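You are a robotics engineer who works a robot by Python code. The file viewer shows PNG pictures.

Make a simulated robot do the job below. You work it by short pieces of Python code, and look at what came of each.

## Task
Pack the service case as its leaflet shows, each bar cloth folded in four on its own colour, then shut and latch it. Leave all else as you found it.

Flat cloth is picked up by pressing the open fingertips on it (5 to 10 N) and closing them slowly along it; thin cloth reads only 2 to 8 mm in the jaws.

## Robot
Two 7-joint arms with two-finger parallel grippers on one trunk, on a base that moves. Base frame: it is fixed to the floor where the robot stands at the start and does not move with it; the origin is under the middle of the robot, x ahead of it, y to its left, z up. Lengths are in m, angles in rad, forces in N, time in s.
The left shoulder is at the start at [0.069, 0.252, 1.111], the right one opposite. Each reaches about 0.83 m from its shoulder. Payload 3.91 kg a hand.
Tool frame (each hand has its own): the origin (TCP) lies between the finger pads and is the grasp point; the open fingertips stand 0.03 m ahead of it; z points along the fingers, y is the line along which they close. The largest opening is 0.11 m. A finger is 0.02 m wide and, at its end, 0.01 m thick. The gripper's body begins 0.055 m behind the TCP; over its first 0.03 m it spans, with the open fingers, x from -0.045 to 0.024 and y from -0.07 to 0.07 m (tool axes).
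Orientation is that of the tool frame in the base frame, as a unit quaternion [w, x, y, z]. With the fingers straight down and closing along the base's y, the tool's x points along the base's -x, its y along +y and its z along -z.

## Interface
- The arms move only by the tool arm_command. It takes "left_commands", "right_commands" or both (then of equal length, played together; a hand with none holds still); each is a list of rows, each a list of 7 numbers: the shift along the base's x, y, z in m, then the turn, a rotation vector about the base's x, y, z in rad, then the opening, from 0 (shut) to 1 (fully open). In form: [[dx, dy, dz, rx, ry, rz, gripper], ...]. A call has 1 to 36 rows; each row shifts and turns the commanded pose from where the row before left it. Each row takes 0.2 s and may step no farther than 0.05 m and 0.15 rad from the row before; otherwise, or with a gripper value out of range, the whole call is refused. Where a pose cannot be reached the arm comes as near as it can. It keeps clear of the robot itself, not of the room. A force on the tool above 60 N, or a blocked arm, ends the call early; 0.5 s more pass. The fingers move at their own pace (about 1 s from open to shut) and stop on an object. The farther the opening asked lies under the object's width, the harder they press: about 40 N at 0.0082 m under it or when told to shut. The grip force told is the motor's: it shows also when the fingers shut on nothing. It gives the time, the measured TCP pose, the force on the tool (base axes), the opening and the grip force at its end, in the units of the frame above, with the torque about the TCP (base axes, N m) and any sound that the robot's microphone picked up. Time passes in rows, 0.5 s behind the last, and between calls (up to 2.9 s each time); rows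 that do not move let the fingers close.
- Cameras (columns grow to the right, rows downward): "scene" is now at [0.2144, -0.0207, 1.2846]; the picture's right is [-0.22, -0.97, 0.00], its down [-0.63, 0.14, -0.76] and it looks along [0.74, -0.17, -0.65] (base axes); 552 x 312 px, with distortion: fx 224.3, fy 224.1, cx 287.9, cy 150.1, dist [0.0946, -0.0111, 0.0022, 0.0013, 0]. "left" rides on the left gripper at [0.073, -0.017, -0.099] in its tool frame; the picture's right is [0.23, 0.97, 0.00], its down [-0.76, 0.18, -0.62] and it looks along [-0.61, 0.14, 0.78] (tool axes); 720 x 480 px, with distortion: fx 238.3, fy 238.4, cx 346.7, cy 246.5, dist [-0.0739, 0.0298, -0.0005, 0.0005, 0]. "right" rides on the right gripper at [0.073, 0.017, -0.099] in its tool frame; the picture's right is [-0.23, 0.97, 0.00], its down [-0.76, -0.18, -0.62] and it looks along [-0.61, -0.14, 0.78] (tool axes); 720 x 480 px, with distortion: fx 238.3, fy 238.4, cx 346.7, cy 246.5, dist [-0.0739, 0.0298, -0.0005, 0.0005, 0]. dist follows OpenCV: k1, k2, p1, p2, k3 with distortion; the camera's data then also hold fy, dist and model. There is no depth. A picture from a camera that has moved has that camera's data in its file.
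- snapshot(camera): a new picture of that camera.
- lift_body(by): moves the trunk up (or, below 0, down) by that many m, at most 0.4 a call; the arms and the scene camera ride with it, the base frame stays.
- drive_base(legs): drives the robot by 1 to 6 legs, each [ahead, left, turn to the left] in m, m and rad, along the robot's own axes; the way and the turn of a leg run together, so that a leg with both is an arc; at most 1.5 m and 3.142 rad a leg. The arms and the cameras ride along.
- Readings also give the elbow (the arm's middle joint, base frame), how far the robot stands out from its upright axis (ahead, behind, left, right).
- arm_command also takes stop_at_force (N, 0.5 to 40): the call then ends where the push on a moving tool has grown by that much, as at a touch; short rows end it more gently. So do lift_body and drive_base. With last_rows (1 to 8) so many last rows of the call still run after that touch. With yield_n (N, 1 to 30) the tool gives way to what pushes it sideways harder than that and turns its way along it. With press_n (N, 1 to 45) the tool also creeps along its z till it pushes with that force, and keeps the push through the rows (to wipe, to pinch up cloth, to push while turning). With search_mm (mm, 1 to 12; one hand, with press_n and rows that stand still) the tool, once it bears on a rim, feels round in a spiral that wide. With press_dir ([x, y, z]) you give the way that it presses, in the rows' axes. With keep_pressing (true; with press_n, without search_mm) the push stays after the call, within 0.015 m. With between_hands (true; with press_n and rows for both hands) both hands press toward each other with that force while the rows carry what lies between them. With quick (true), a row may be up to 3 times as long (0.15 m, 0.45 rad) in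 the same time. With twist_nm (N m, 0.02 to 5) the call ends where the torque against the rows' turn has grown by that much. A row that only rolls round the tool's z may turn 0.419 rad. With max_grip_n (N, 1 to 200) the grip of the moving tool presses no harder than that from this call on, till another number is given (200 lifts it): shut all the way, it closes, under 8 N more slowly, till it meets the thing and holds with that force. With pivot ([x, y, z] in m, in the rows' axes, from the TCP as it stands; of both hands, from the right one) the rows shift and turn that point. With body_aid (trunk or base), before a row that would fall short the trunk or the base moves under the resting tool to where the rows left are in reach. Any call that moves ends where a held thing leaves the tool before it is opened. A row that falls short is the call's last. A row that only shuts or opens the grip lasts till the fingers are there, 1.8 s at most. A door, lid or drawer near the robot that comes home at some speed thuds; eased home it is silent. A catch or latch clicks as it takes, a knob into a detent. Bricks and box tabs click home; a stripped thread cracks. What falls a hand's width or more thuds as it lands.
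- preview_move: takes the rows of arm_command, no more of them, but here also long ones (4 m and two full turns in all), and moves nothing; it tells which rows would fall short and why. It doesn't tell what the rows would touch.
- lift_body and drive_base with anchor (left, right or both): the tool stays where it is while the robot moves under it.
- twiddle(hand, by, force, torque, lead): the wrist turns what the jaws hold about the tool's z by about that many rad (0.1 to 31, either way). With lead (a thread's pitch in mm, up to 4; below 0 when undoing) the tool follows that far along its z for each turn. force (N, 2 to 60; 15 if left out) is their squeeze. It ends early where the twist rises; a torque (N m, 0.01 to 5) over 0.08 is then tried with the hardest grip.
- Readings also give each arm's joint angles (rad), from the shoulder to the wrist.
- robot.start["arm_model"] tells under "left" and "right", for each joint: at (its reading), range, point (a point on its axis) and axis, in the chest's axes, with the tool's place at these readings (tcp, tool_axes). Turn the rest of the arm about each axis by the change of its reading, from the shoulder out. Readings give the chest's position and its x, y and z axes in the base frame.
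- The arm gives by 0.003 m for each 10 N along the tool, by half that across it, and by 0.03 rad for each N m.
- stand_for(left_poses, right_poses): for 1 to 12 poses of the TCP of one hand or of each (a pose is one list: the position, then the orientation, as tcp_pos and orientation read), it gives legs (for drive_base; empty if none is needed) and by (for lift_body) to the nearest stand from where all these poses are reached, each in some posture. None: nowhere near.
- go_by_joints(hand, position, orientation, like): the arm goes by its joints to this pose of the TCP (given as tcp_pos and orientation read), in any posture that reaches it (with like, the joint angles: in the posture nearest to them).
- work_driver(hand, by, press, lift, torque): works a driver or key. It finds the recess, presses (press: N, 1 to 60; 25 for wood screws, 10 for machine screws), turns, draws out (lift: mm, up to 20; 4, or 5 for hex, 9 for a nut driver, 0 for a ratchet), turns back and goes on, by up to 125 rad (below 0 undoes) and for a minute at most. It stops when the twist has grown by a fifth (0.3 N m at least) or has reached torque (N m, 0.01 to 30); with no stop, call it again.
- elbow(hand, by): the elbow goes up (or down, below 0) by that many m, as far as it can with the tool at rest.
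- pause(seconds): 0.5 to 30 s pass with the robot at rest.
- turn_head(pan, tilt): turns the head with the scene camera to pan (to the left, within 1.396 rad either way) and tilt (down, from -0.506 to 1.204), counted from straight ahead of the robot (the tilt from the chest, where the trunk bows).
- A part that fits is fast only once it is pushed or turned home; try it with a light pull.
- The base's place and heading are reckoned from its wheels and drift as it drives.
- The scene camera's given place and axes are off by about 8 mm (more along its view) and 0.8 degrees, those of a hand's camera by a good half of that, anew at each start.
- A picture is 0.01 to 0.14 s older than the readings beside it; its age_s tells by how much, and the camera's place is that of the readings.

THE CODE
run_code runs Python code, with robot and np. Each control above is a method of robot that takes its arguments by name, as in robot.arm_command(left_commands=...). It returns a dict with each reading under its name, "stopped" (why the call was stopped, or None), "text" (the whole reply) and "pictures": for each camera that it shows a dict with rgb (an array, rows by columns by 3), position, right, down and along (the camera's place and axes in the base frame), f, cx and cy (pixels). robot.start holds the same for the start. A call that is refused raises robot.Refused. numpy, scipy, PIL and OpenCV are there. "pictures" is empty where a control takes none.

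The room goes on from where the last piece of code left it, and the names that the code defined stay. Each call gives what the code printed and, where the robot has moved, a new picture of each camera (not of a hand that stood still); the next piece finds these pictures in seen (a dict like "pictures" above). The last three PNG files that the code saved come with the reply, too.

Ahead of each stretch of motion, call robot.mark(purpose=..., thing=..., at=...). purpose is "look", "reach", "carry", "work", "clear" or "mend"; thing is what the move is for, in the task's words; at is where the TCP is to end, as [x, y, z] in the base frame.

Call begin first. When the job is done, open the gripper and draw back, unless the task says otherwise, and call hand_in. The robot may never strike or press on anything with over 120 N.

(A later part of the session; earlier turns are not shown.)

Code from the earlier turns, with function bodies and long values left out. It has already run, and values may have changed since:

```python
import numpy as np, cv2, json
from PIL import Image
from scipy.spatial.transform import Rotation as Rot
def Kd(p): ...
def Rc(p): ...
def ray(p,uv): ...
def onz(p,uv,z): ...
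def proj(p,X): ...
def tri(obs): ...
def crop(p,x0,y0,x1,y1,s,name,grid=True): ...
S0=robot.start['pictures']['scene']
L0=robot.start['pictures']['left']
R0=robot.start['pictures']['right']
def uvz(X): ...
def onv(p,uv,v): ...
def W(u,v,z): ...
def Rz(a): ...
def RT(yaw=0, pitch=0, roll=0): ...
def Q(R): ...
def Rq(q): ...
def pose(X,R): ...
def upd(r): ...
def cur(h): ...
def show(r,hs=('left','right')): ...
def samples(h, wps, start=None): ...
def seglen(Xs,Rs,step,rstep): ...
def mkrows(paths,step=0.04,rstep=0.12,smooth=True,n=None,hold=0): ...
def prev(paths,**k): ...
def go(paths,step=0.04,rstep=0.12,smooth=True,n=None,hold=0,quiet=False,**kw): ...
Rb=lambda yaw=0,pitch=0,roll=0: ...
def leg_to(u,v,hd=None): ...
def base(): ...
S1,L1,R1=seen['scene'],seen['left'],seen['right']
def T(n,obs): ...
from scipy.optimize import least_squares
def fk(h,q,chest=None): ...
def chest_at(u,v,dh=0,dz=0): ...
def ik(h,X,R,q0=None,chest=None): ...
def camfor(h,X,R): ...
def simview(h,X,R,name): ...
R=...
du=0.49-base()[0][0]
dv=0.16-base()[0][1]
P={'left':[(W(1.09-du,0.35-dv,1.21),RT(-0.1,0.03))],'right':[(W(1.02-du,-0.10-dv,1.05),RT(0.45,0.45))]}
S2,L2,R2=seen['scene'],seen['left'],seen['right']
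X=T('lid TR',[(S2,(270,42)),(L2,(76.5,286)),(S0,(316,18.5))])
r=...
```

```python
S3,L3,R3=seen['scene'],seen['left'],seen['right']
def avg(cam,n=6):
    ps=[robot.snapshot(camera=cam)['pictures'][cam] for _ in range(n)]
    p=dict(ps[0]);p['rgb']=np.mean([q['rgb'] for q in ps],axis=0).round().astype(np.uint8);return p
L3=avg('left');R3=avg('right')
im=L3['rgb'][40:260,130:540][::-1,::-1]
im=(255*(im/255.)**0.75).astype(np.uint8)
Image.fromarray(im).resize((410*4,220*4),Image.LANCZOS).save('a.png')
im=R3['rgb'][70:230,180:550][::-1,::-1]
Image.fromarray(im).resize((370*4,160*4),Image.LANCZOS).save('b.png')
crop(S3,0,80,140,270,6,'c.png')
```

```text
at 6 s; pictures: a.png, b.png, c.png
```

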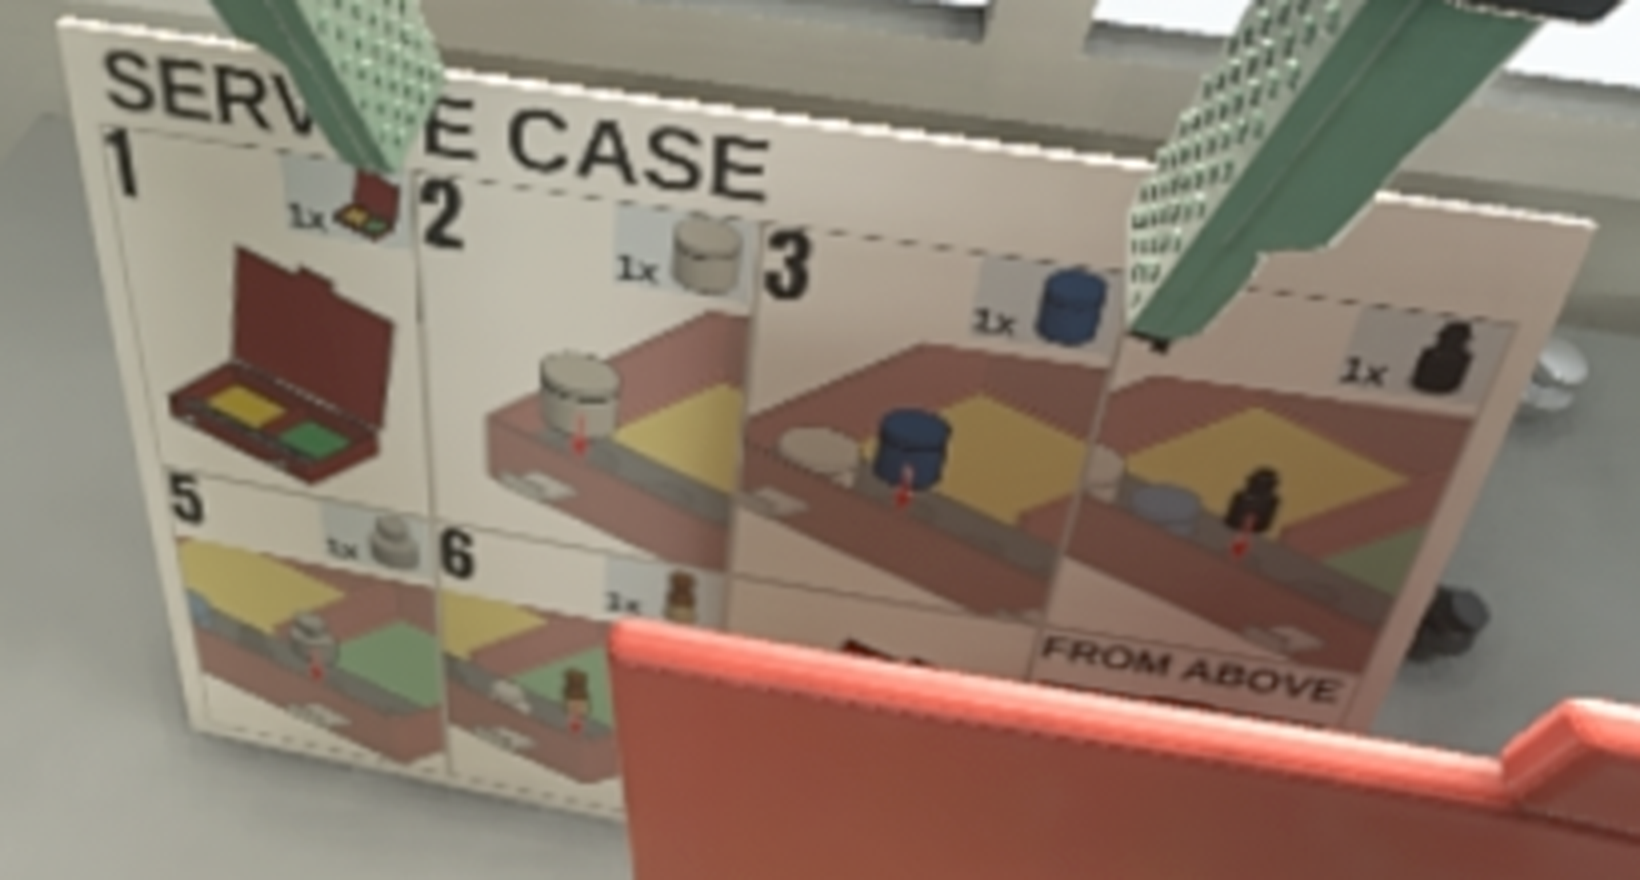

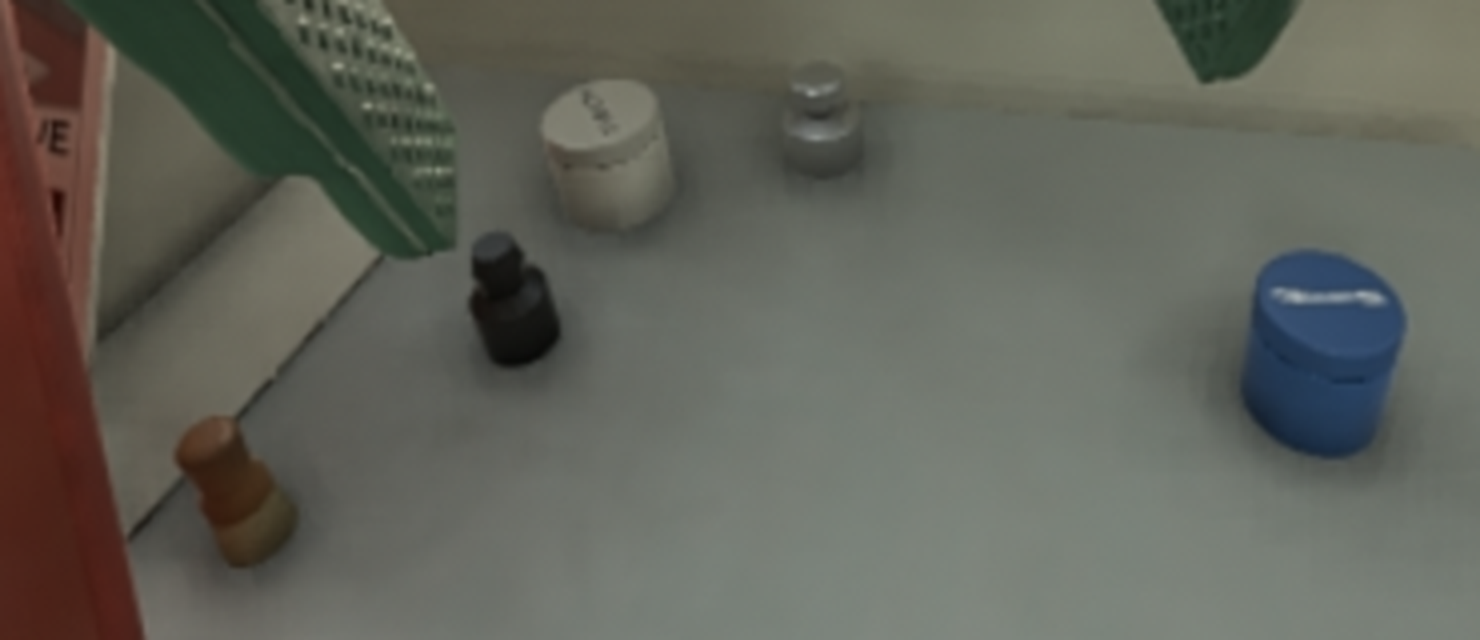

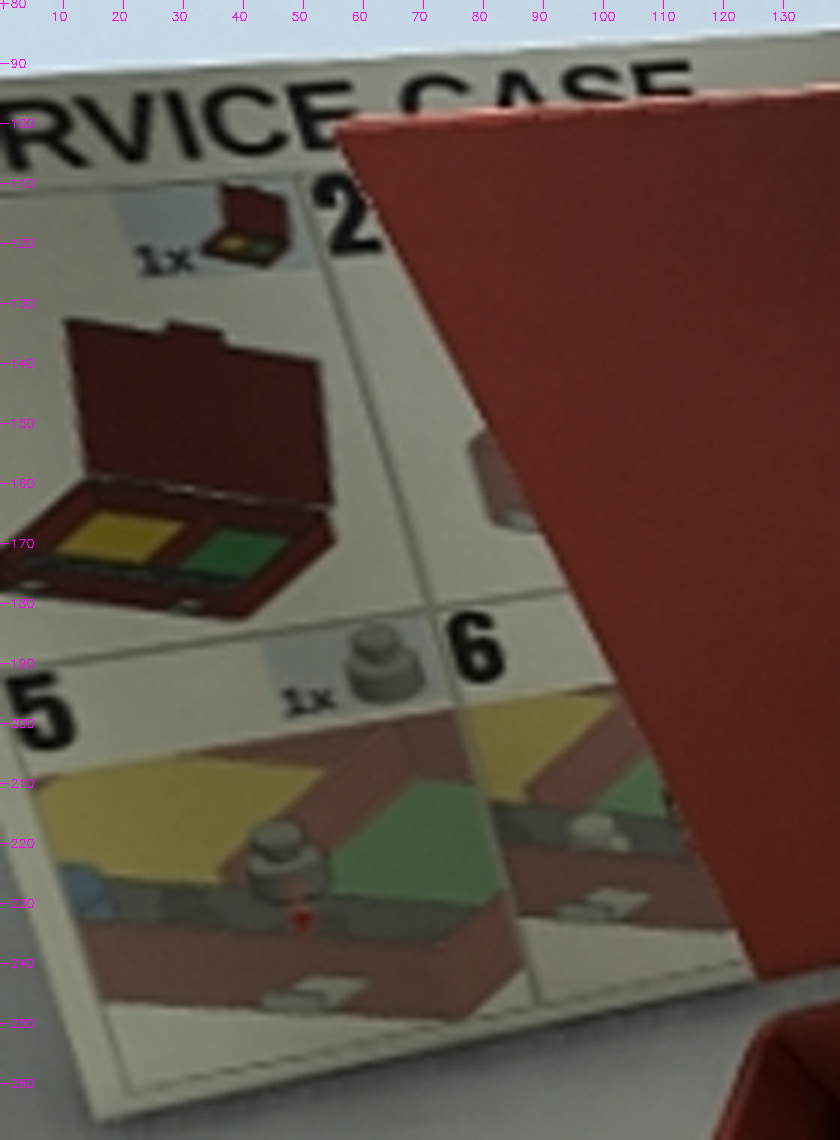

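```python
crop(R3,320,75,530,225,7,'a.png');crop(R2,170,100,420,280,6,'b.png');crop(L2,60,0,620,200,3,'c.png')
```

```text
at 6 s; pictures: a.png, b.png, c.png
```

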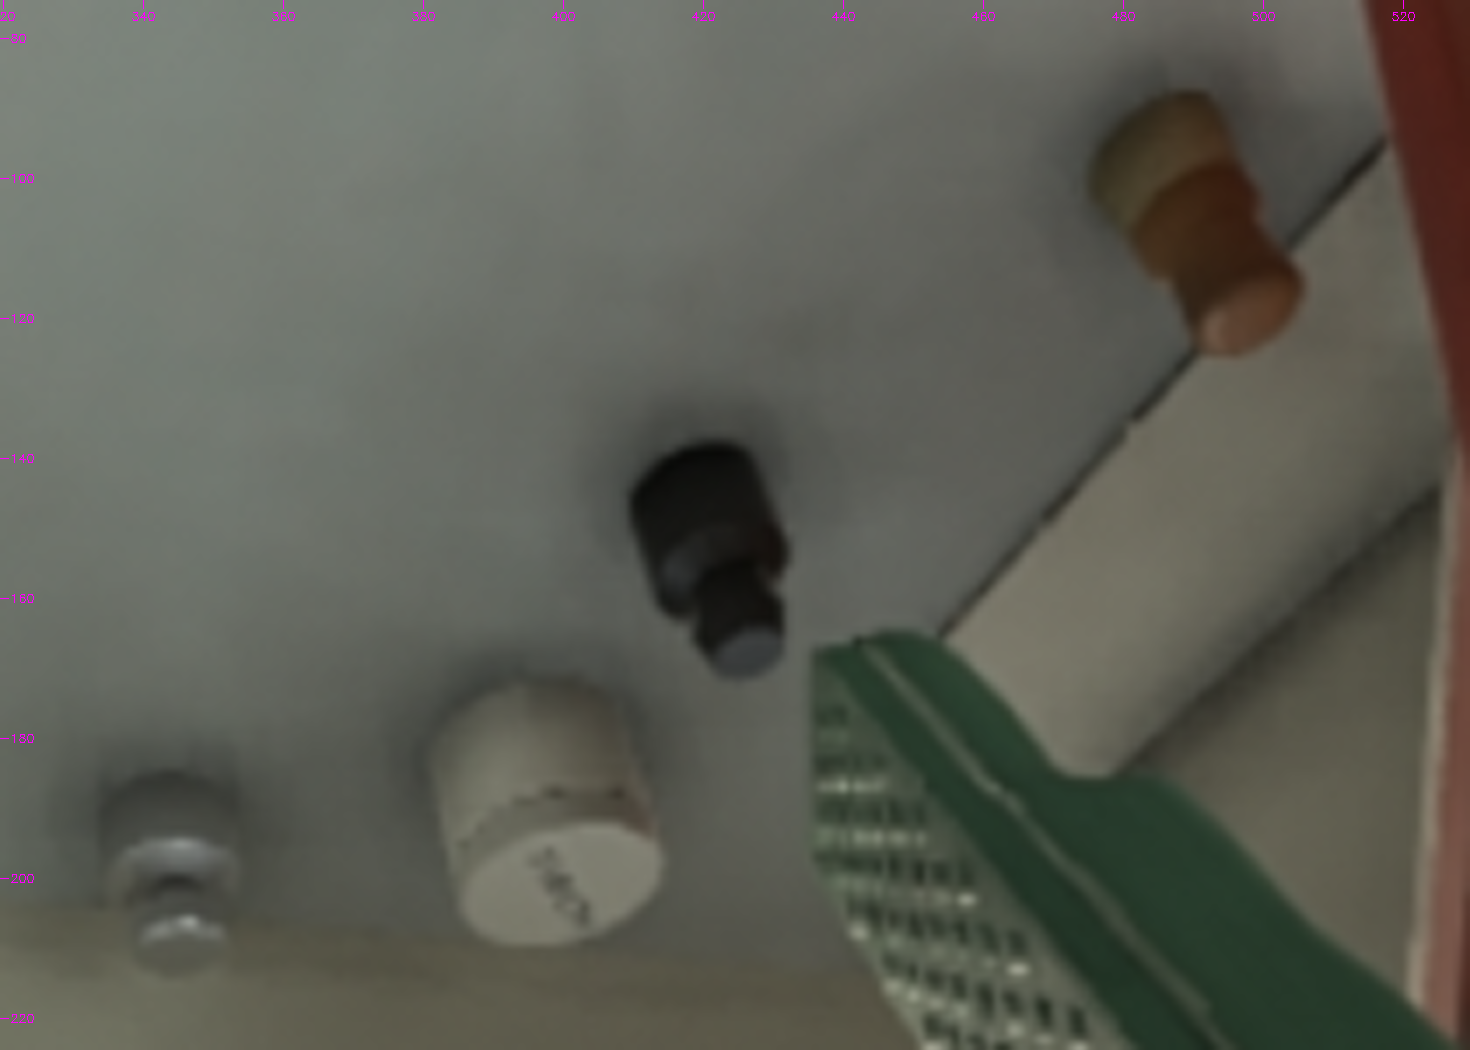

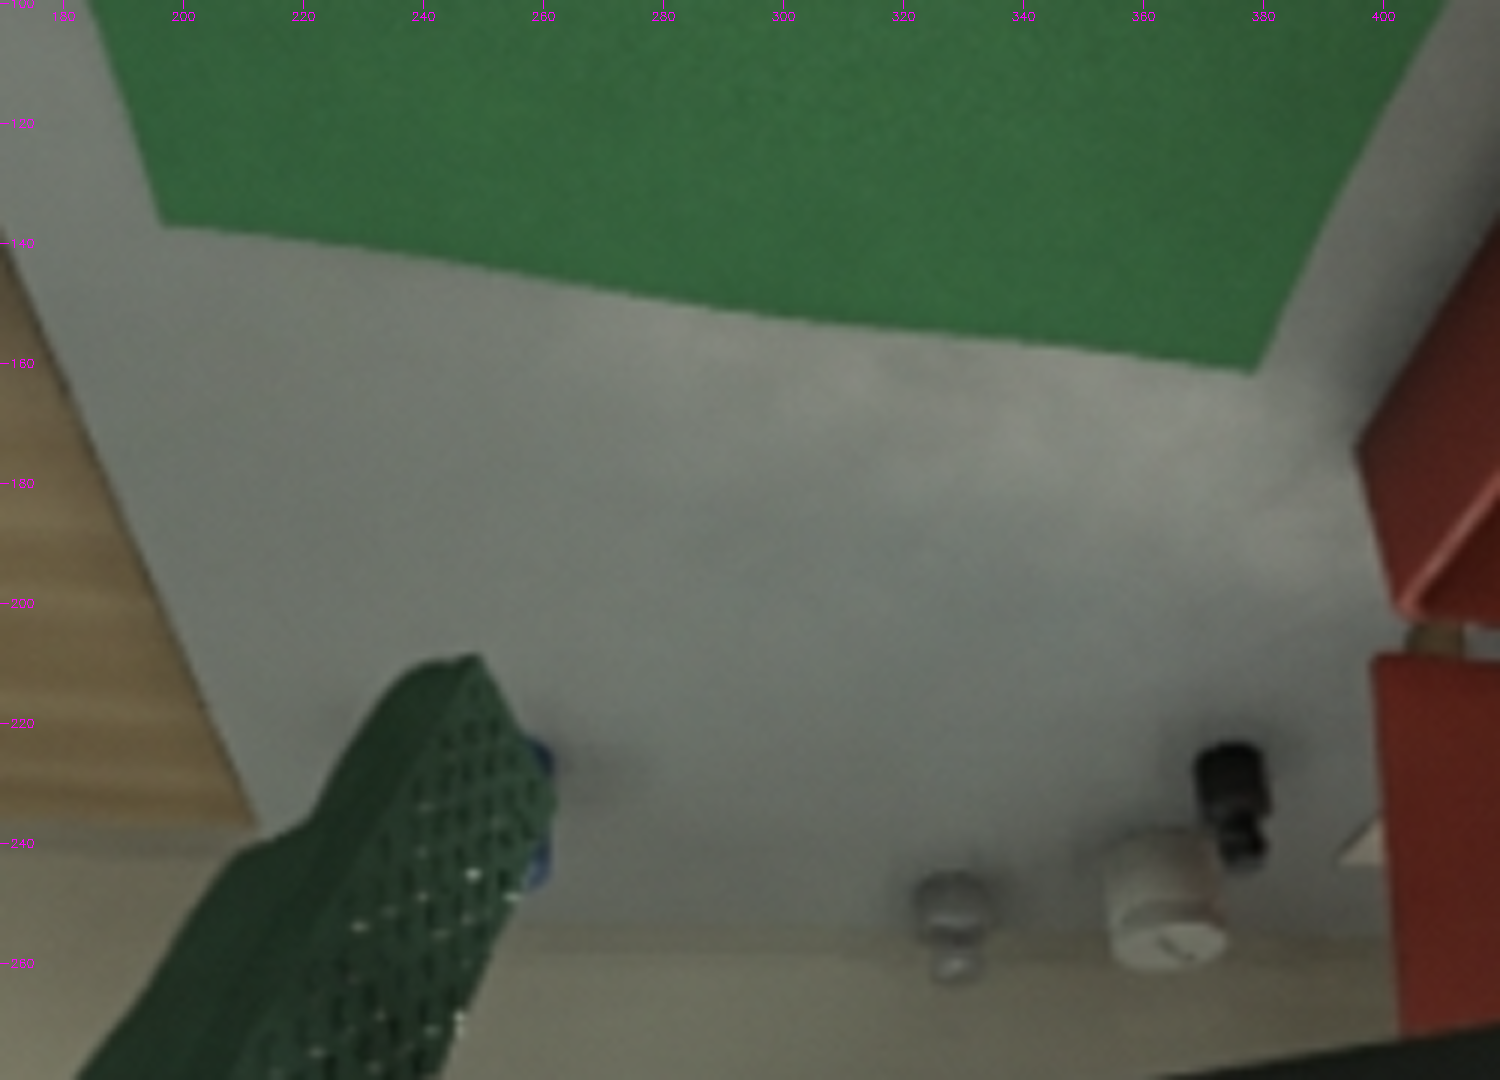

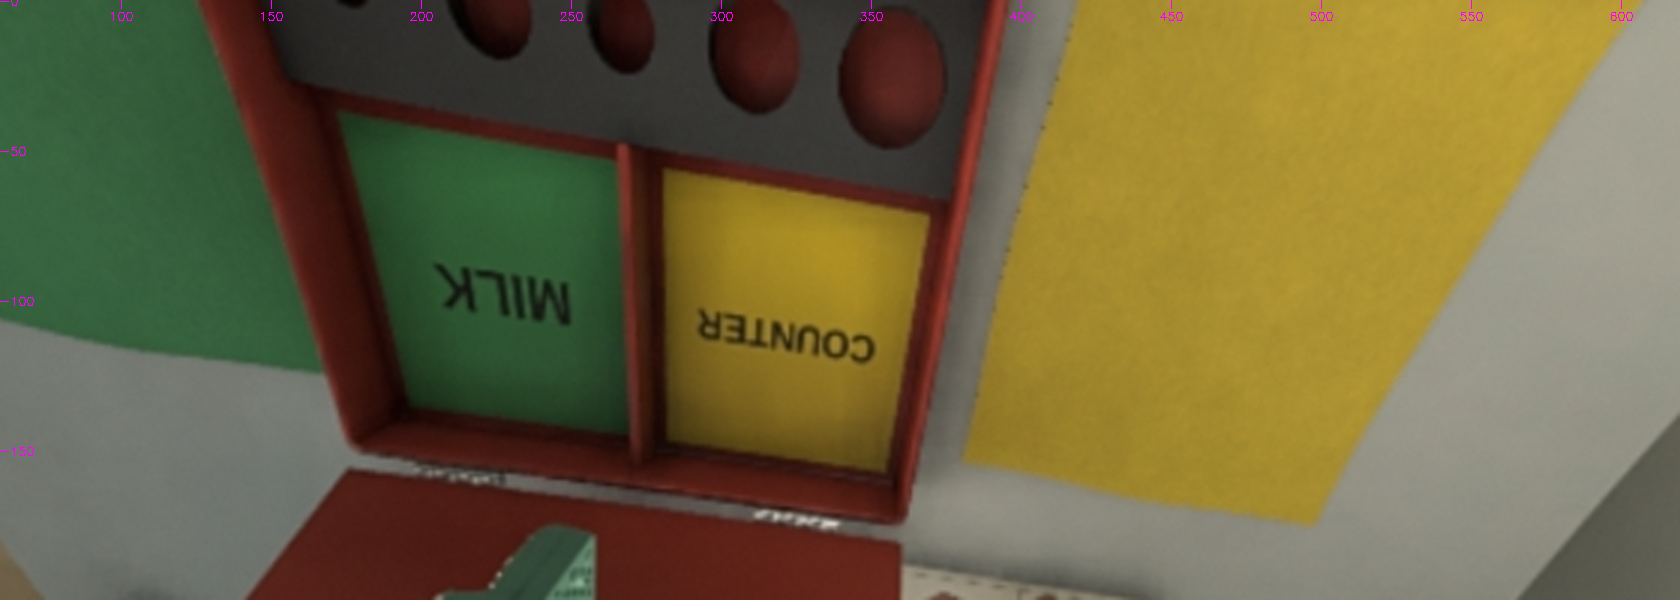

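```python
crop(R2,420,0,720,240,5,'a.png');crop(S3,100,60,470,312,4,'b.png');crop(L1,400,20,720,280,4,'c.png')
```

```text
at 6 s; pictures: a.png, b.png, c.png
```

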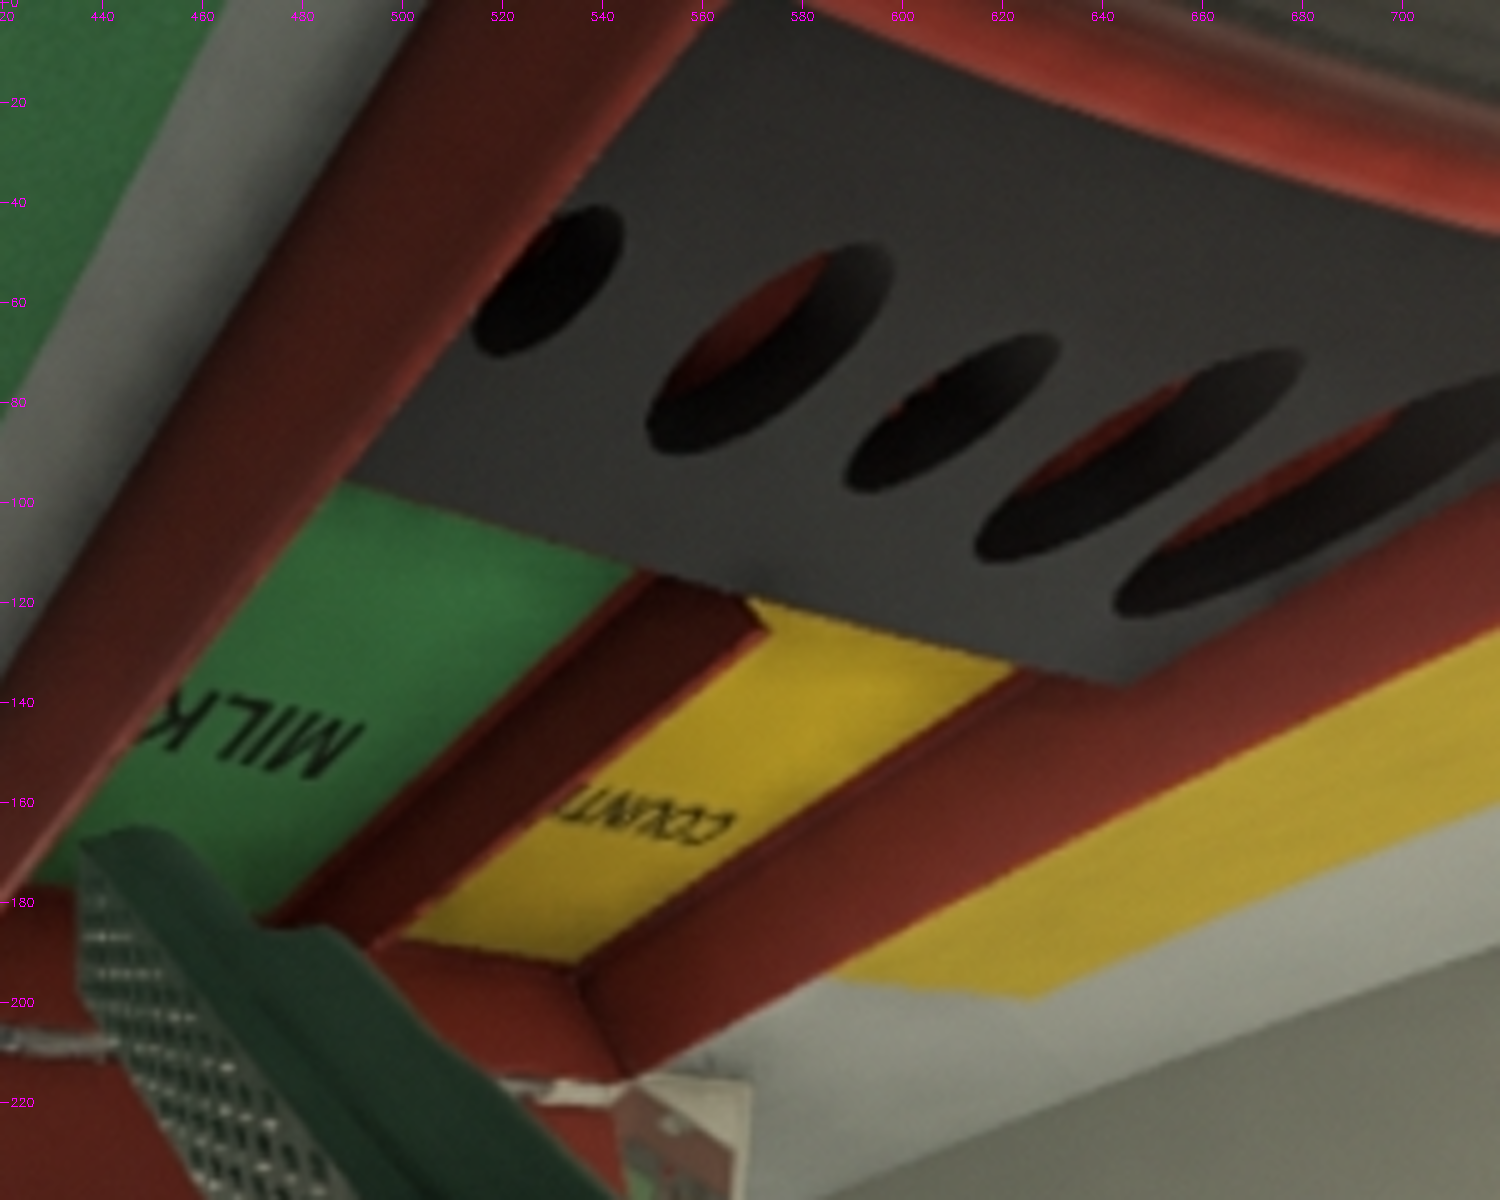

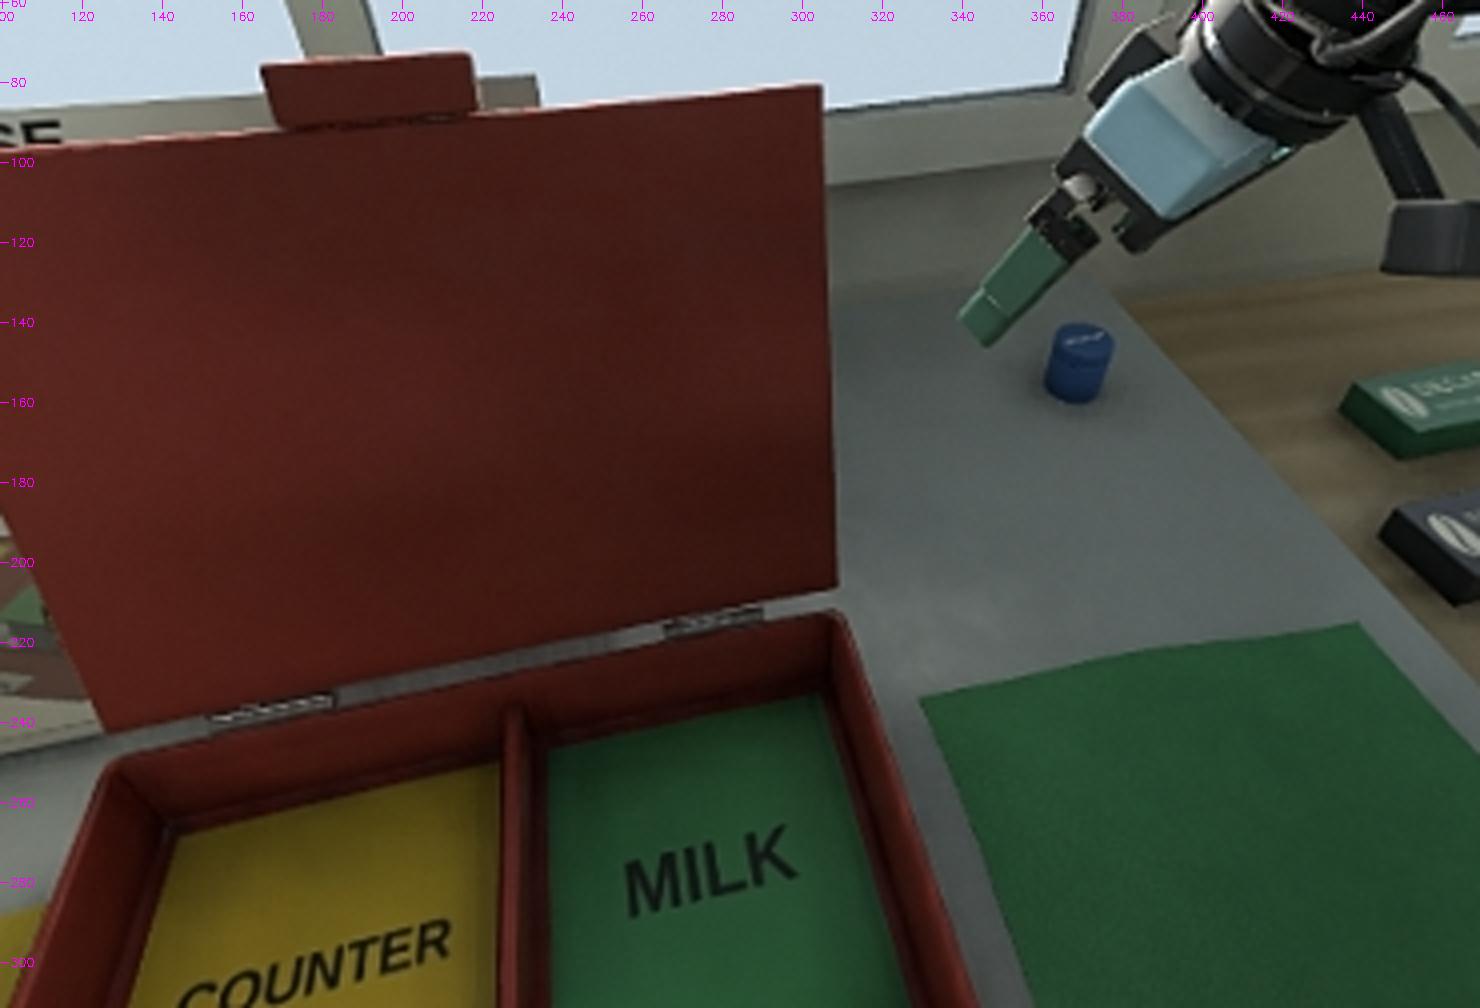

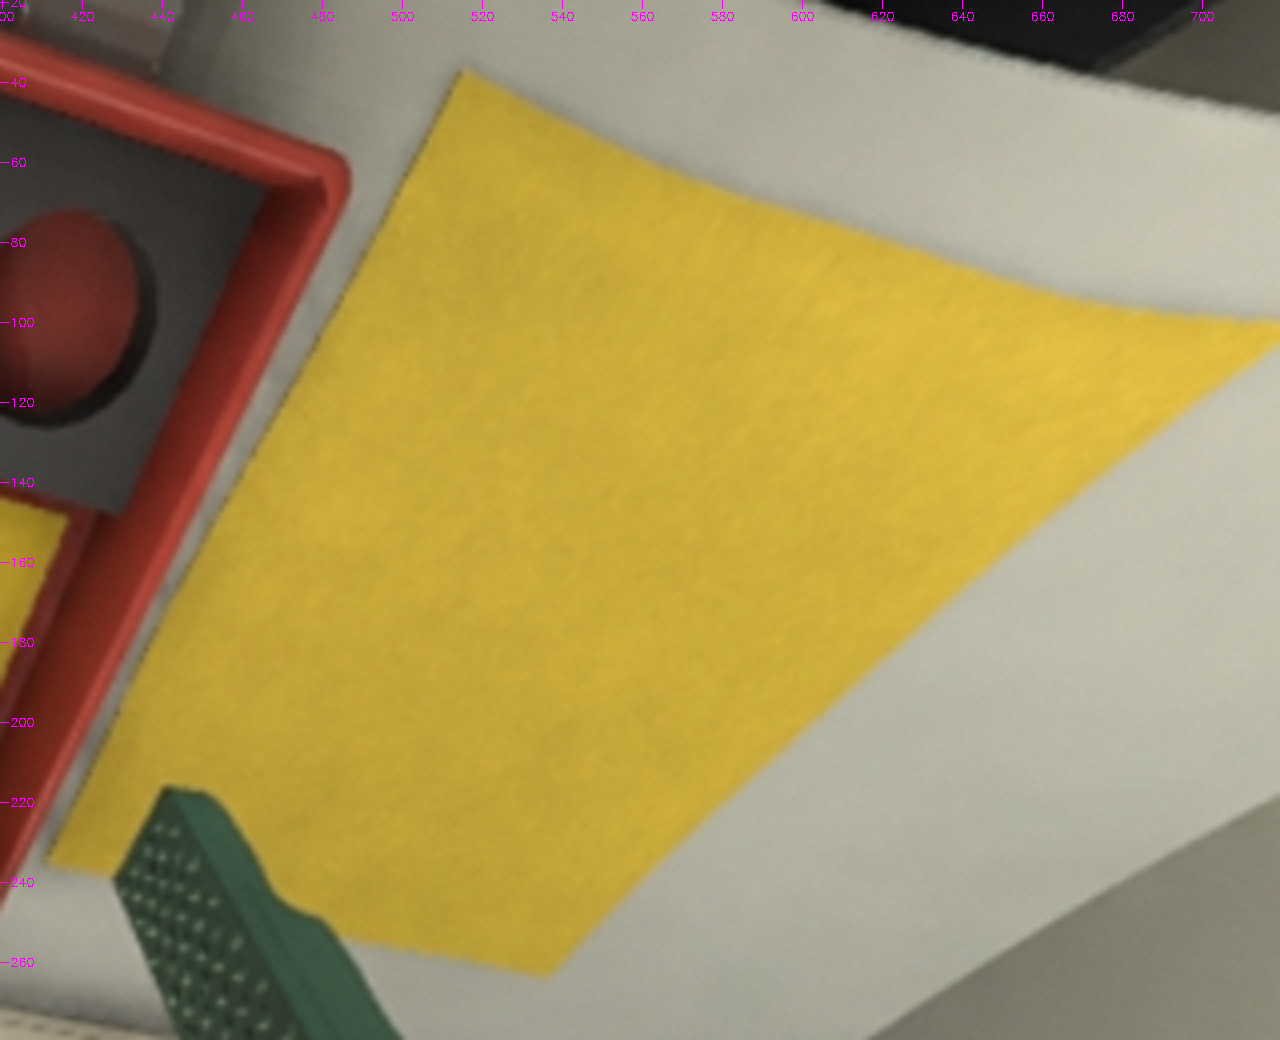

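```python
crop(R3,180,10,560,180,4,'a.png');crop(L3,100,0,620,270,3,'b.png');crop(S2,270,90,470,260,7,'c.png')
```

```text
at 6 s; pictures: a.png, b.png, c.png
```

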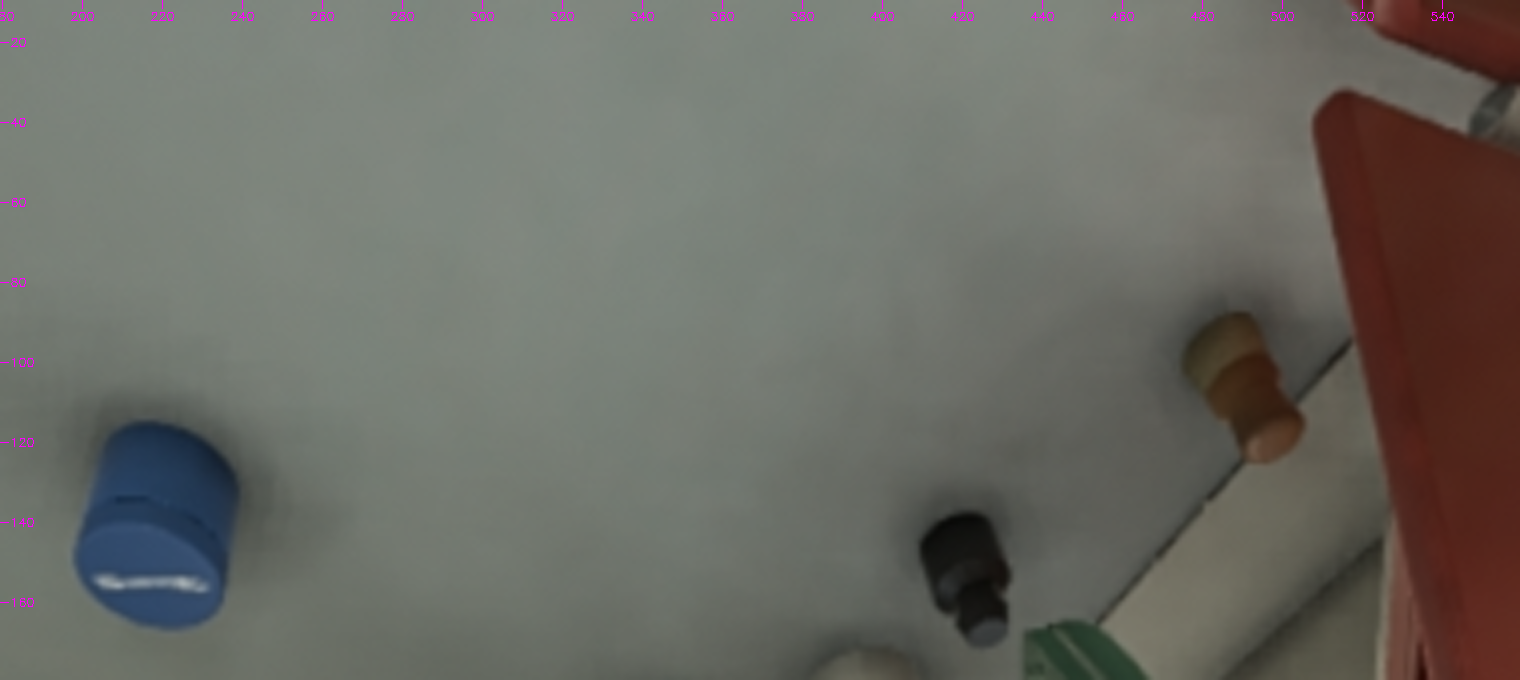

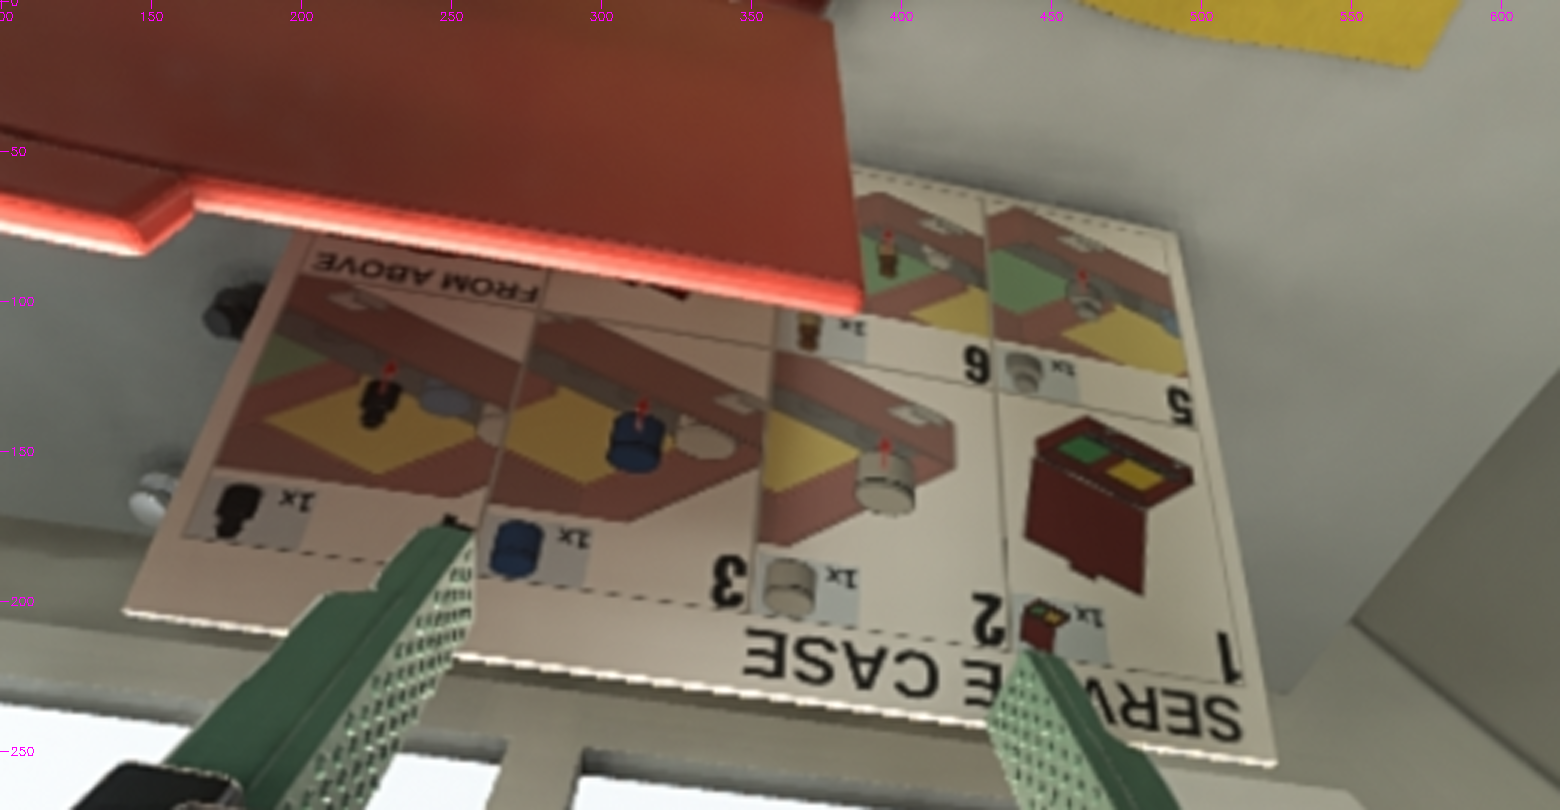

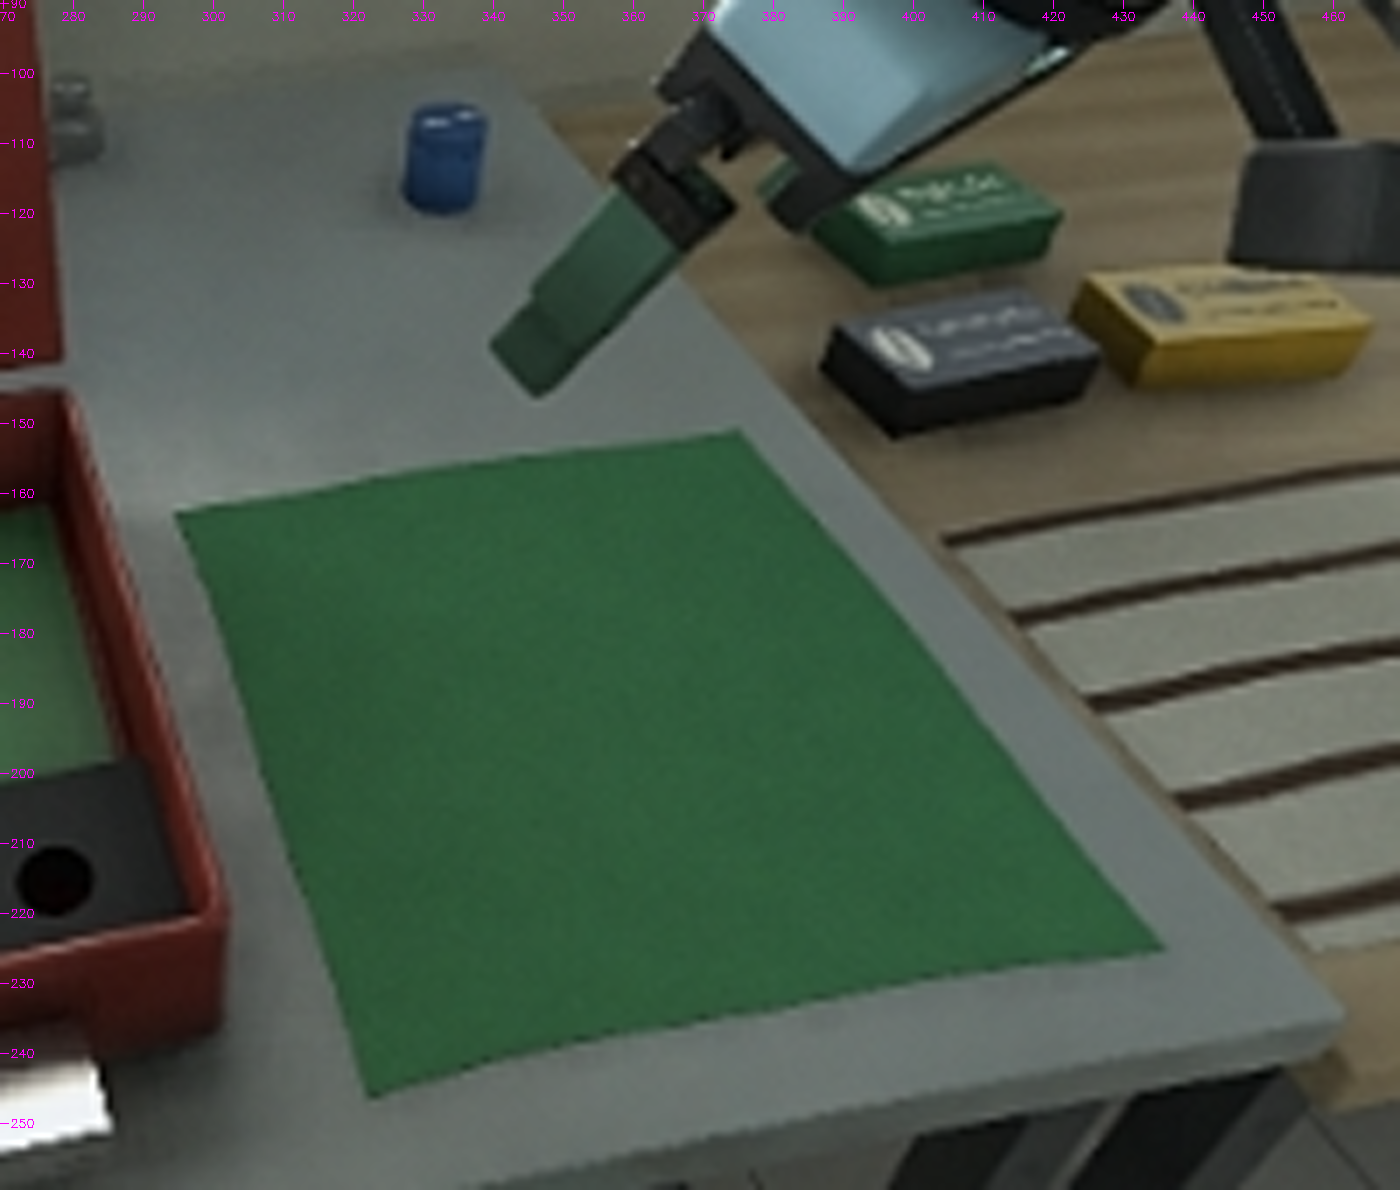

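```python
views={'S0':(S0,'scene',0),'L0':(L0,'left',0),'R0':(R0,'right',0),'S1':(S1,'scene',1),'L1':(L1,'left',1),'R1':(R1,'right',1),'L2':(L2,'left',1),'R2':(R2,'right',1),'S3':(S3,'scene',2),'L3':(L3,'left',2),'R3':(R3,'right',2)}
OBS={
'gNL':{'S0':(317.5,163),'L0':(84.5,155.3),'S1':(322,246.3),'R1':(408,151.3)},
'gNR':{'S1':(436,225),'R1':(229.5,188),'S0':(411.5,170.8)},
'gFL':{'S0':(319.5,117.5),'S1':(294.2,162.6),'R2':(378.5,161.7),'S3':(329,233.7)},
'gFR':{'S1':(375,150.8),'R2':(196,136.7),'S3':(439,214.8)},
'yNR':{'S0':(184,154.3),'L0':(342,273.5),'L1':(515,36.3)},
'yFR':{'L1':(410.5,235.3),'L2':(380.3,153.3)},
'yFL':{'L1':(537,263.3),'L2':(497.5,174.5),'R2':(626.5,199),'L3':(573,22.3)},
'h1':{'S1':(152.3,242.3),'L1':(414.5,99),'L2':(356.7,25)},
'h2':{'S1':(188.3,234.3),'L1':(354.3,81.3),'R1':(616.5,172),'R2':(646,91.5)},
'h3':{'S1':(220,226.6),'L1':(294,64.5),'R1':(564,182),'R2':(609.3,82.3)},
'h4':{'S1':(248.5,221.3),'L1':(231.8,45.7),'R1':(518,190),'R2':(572.7,69.8)},
'h5':{'S1':(277.3,215.2),'L1':(159.5,24.5),'R2':(528.7,55.7)},
'foamBL':{'S1':(136.7,227.5),'L1':(429.5,147.5),'R1':(696,183.5),'R2':(645,136.5),'L2':(376,66.5)},
'foamBR':{'S1':(290,197.8),'L1':(128.5,68),'L2':(156.3,26)},
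'ybBL':{'S1':(160.5,179),'L1':(381,237),'R1':(608,259),'R2':(535,192),'L2':(354.7,157),'S3':(143.3,267.7)},
'ybFL':{'L1':(416,148.3),'L2':(369,70.3)},
'ybFR':{'L1':(302.7,118.3),'L2':(280.3,55.3)},
'gbFR':{'L1':(154,80.7),'L2':(172,36.3)},
'gbBR':{'L1':(177.3,195.3),'L2':(195.3,134.7),'S1':(276.3,161.5),'S3':(303.3,232.8)},
'lidBL':{'S1':(149,158),'L1':(387.5,274),'R1':(643,289.5),'L2':(359.7,180.5),'S3':(125.3,242.3),'L3':(376.5,6.5)},
'lidBR':{'S0':(310.5,98),'S1':(278.5,141),'L2':(175.5,155.7),'L1':(146,228.5),'S3':(308.7,206),'R2':(397.7,209),'R3':(515,32)},
'lidTR':{'S0':(316,18.5),'S1':(270,42),'L2':(76.5,286),'S3':(304.7,80.5)},
'lidTL':{'S0':(215.6,17),'S3':(55.3,100),'L3':(387,100)},
'tabL':{'S0':(254,9.3),'S1':(175,34),'S3':(164.3,75.3),'L3':(147,80)},
'leafTL':{'S0':(177.5,19.5),'S1':(31.5,52.5),'L3':(524.7,254.3)},
'leafTR':{'S3':(233.5,78),'L3':(140.3,203)},
'leafBL':{'S1':(73,177),'S3':(15.7,266),'L3':(491.5,76.5),'R2':(569.5,215.7)},
'blue':{'S0':(368,85),'S1':(333.7,106.2),'S3':(370,144.2),'R3':(216.6,153)},
'white':{'R2':(364,256.7),'R3':(399.6,200.6)},
'black':{'R2':(376.5,242.7),'R3':(426.3,167.6),'L3':(172,105.3)},
'steel':{'S0':(324.3,77.3),'S1':(279.7,102),'R2':(328.5,260.8),'R3':(345.2,210),'L3':(149,169)},
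}
planes={'table':['gNL','gNR','gFL','gFR','yNR','yFR','yFL'],'foam':['h1','h2','h3','h4','h5','foamBL','foamBR'],'bay':['ybBL','ybFL','ybFR','gbFR','gbBR']}
CAL={c:np.zeros(6) for c in('scene','left','right')}
def corr(p,cam,cal=None,sd=None,c0=None):
    c=(cal or CAL)[cam];R=Rc(p);q=dict(p)
    pos=np.array(p['position'])+R@c[:3];R2_=R@Rot.from_rotvec(c[3:]).as_matrix()
    if sd is not None:
        Z=Rz(sd[2]);pos=Z@(pos-c0)+c0+np.array([sd[0],sd[1],0]);R2_=Z@R2_
    q.update(position=pos,right=R2_[:,0],down=R2_[:,1],along=R2_[:,2]);return q
standpos={0:W(0,0,0),1:W(0.26,0.15,0),2:W(0.487,0.158,0)}
PT={};SD={}
def BA(ref,extra=None,verbose=True):
    names=list(OBS);others=[s for s in standpos if s!=ref];vn=list(views)
    x0=np.r_[np.concatenate([CAL[c] for c in CAL]),np.zeros(3*len(others)),np.zeros(6*len(vn)),np.concatenate([PT[n] if n in PT else tri([(views[v][0],uv) for v,uv in OBS[n].items()])[0] for n in names])]
    def unpack(x):
        cal={c:x[6*i:6*i+6] for i,c in enumerate(CAL)};k=18
        sd={s:x[k+3*i:k+3*i+3] for i,s in enumerate(others)};k+=3*len(others);sd[ref]=np.zeros(3)
        vd={v:x[k+6*i:k+6*i+6] for i,v in enumerate(vn)};k+=6*len(vn)
        return cal,sd,vd,{n:x[k+3*i:k+3*i+3] for i,n in enumerate(names)}
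    byv={v:[(n,OBS[n][v]) for n in names if v in OBS[n]] for v in vn}
    def f(x,rep=False):
        cal,sd,vd,P=unpack(x);res=[]
        for v,(p,c,s) in views.items():
            res.append(vd[v]/np.array([.0005]*3+[.002]*3))
            if not byv[v]: continue
            q=corr(p,c,{c:cal[c]+vd[v]},sd[s],standpos[s])
            e=proj(q,[P[n] for n,_ in byv[v]])-np.array([uv for _,uv in byv[v]]);res.append(e.ravel()/0.6)
            if rep:
                bad=[(n,np.round(ee,1).tolist()) for (n,_),ee in zip(byv[v],e) if np.linalg.norm(ee)>1.2]
                print(v,'rms',np.sqrt((e**2).mean()).round(2),bad)
        for c in cal: res.append(cal[c]/(np.array([.004,.004,.007]+[.009]*3)*(1 if c=='scene' else .6)))
        for s in others: res.append(sd[s]/np.array([.008,.008,.012]))
        for pl,ns in planes.items():
            z=np.array([P[n][2] for n in ns]);res.append((z-z.mean())/0.0005)
        if extra: res.append(extra(P))
        return np.concatenate(res)
    s=least_squares(f,x0,loss='soft_l1',x_scale=0.01,max_nfev=30)
    cal,sd,vd,P=unpack(s.x);CAL.update(cal);PT.update(P);SD.update(sd)
    if verbose:
        f(s.x,True);print(CAL,sd)
        for n in names: print(n,uvz(P[n]))
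BA(2)
```

```text
S0 rms 0.36 [('steel', [0.1, -1.2])]
L0 rms 0.21 []
S1 rms 0.36 []
L1 rms 0.33 [('ybBL', [-1.0, 0.7])]
R1 rms 0.36 []
L2 rms 0.32 []
R2 rms 0.28 []
S3 rms 0.37 []
L3 rms 0.31 []
R3 rms 0.25 []
{'scene': array([ 0.0048,  0.007 , -0.0052,  0.0153, -0.0019,  0.0116]), 'left': array([-0.0006,  0.0005, -0.0006, -0.0019, -0.0023,  0.0011]), 'right': array([ 0.0046,  0.0012,  0.0024, -0.0159,  0.0083,  0.0026])} {0: array([-0.0076,  0.005 , -0.0046]), 1: array([-0.0033,  0.0019, -0.002 ]), 2: array([0., 0., 0.])}
gNL [0.6746 0.0097 0.841 ]
gNR [ 0.6668 -0.239   0.8412]
gFL [0.9257 0.0008 0.8412]
gFR [ 0.9181 -0.2484  0.8413]
yNR [0.6806 0.4111 0.8412]
yFR [0.932  0.402  0.8412]
yFL [0.9395 0.652  0.8411]
h1 [0.7524 0.3287 0.8651]
h2 [0.7512 0.265  0.8652]
h3 [0.7507 0.2047 0.8651]
h4 [0.7488 0.1463 0.865 ]
h5 [0.7484 0.0851 0.8651]
foamBL [0.7945 0.365  0.8651]
foamBR [0.7882 0.0472 0.8651]
ybBL [0.9435 0.3538 0.8473]
ybFL [0.8026 0.3559 0.8474]
ybFR [0.8    0.2164 0.8474]
gbFR [0.7967 0.0559 0.8474]
gbBR [0.9356 0.0519 0.8474]
lidBL [0.9646 0.3653 0.9043]
lidBR [0.9586 0.0373 0.9022]
lidTR [1.0261 0.0355 1.1396]
lidTL [1.0321 0.3649 1.1391]
tabL [1.0361 0.235  1.1606]
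leafTL [1.1652 0.5677 1.1033]
leafTR [1.1541 0.145  1.1045]
leafBL [1.0113 0.568  0.8454]
blue [ 1.1318 -0.1988  0.8832]
white [1.1885 0.058  0.8849]
black [1.1142 0.0628 0.8835]
steel [ 1.2321 -0.0215  0.8786]
at 6 s; pictures: none, as the robot has not moved
```

```python
def boxpts(lo,hi): return np.array([[x,y,z] for x in(lo[0],hi[0]) for y in(lo[1],hi[1]) for z in(lo[2],hi[2])])
EDG=[(0,1),(2,3),(4,5),(6,7),(0,2),(1,3),(4,6),(5,7),(0,4),(1,5),(2,6),(3,7)]
def overlay(p,segs,x0,y0,x1,y1,s,name=None):
    c=cv2.resize(p['rgb'][y0:y1,x0:x1],None,fx=s,fy=s,interpolation=cv2.INTER_CUBIC).copy()
    for P,col in segs:
        uv=(proj(p,P)-[x0,y0]+.5)*s
        cv2.polylines(c,[np.clip(np.round(uv*16),-1e6,1e6).astype(np.int32)],False,col,1,cv2.LINE_AA,4)
    if name: Image.fromarray(c).save(name)
    return c
def boxsegs(lo,hi,X,R,col):
    B=boxpts(lo,hi)@R.T+X;return [(np.linspace(B[a],B[b],5),col) for a,b in EDG]
def circ(C,r,R=np.eye(3),n=40):
    t=np.linspace(0,2*np.pi,n+1);return np.array(C)+np.c_[r*np.cos(t),r*np.sin(t),0*t]@R.T
def handboxes(h,w):
    sg=1 if h=='right' else -1
    B=[((-.045,-.07,-.095),(.024,.07,-.055)),((.055,sg*.017-.028,-.128),(.105,sg*.017+.028,-.088)),((-.042,-.042,-.16),(.042,.042,-.095))]
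    for s in(1,-1):
        for z0,z1,t in((0.008,.03,.01),(-.055,.008,.015)):
            a,b=sorted((s*w/2,s*(w/2+t)));B.append(((-.01,a,z0),(.01,b,z1)))
    return B
def handsegs(h,X,R,w):
    sg=[]
    for lo,hi in handboxes(h,w): sg+=boxsegs(lo,hi,X,R,(255,255,0))
    return sg
X,R=cur('right');S3c=corr(S3,'scene')
overlay(S3c,handsegs('right',X,R,0.11),320,0,552,170,6,'a.png')
X=np.array(robot.start['left_tcp_pos']);R=Rq(robot.start['left_orientation'])
overlay(corr(S0,'scene'),handsegs('left',X,R,0.11),0,0,232,180,6,'b.png')
X,R=cur('right');R3c=corr(R3,'right')
overlay(R3c,handsegs('right',X,R,0.11)[36:],100,140,620,380,3,'c.png')
print('brush',uvz(onz(R3c,(485,97.5),0.84)),[uvz(onz(R3c,(498,119.5),z)) for z in(0.88,0.885)])
print('stand edge',uvz(onz(R3c,(517,95),0.843)),uvz(onz(R3c,(454,164.5),0.843)))
print('wall',uvz(onz(R3c,(350,205.5),0.84)))
```

```text
brush [1.033  0.1088 0.84  ] [array([1.0334, 0.1097, 0.88  ]), array([1.0307, 0.1045, 0.885 ])]
stand edge [1.0202 0.1447 0.843 ] [1.1377 0.141  0.843 ]
wall [1.2728 0.0031 0.84  ]
at 6 s; pictures: a.png, b.png, c.png
```

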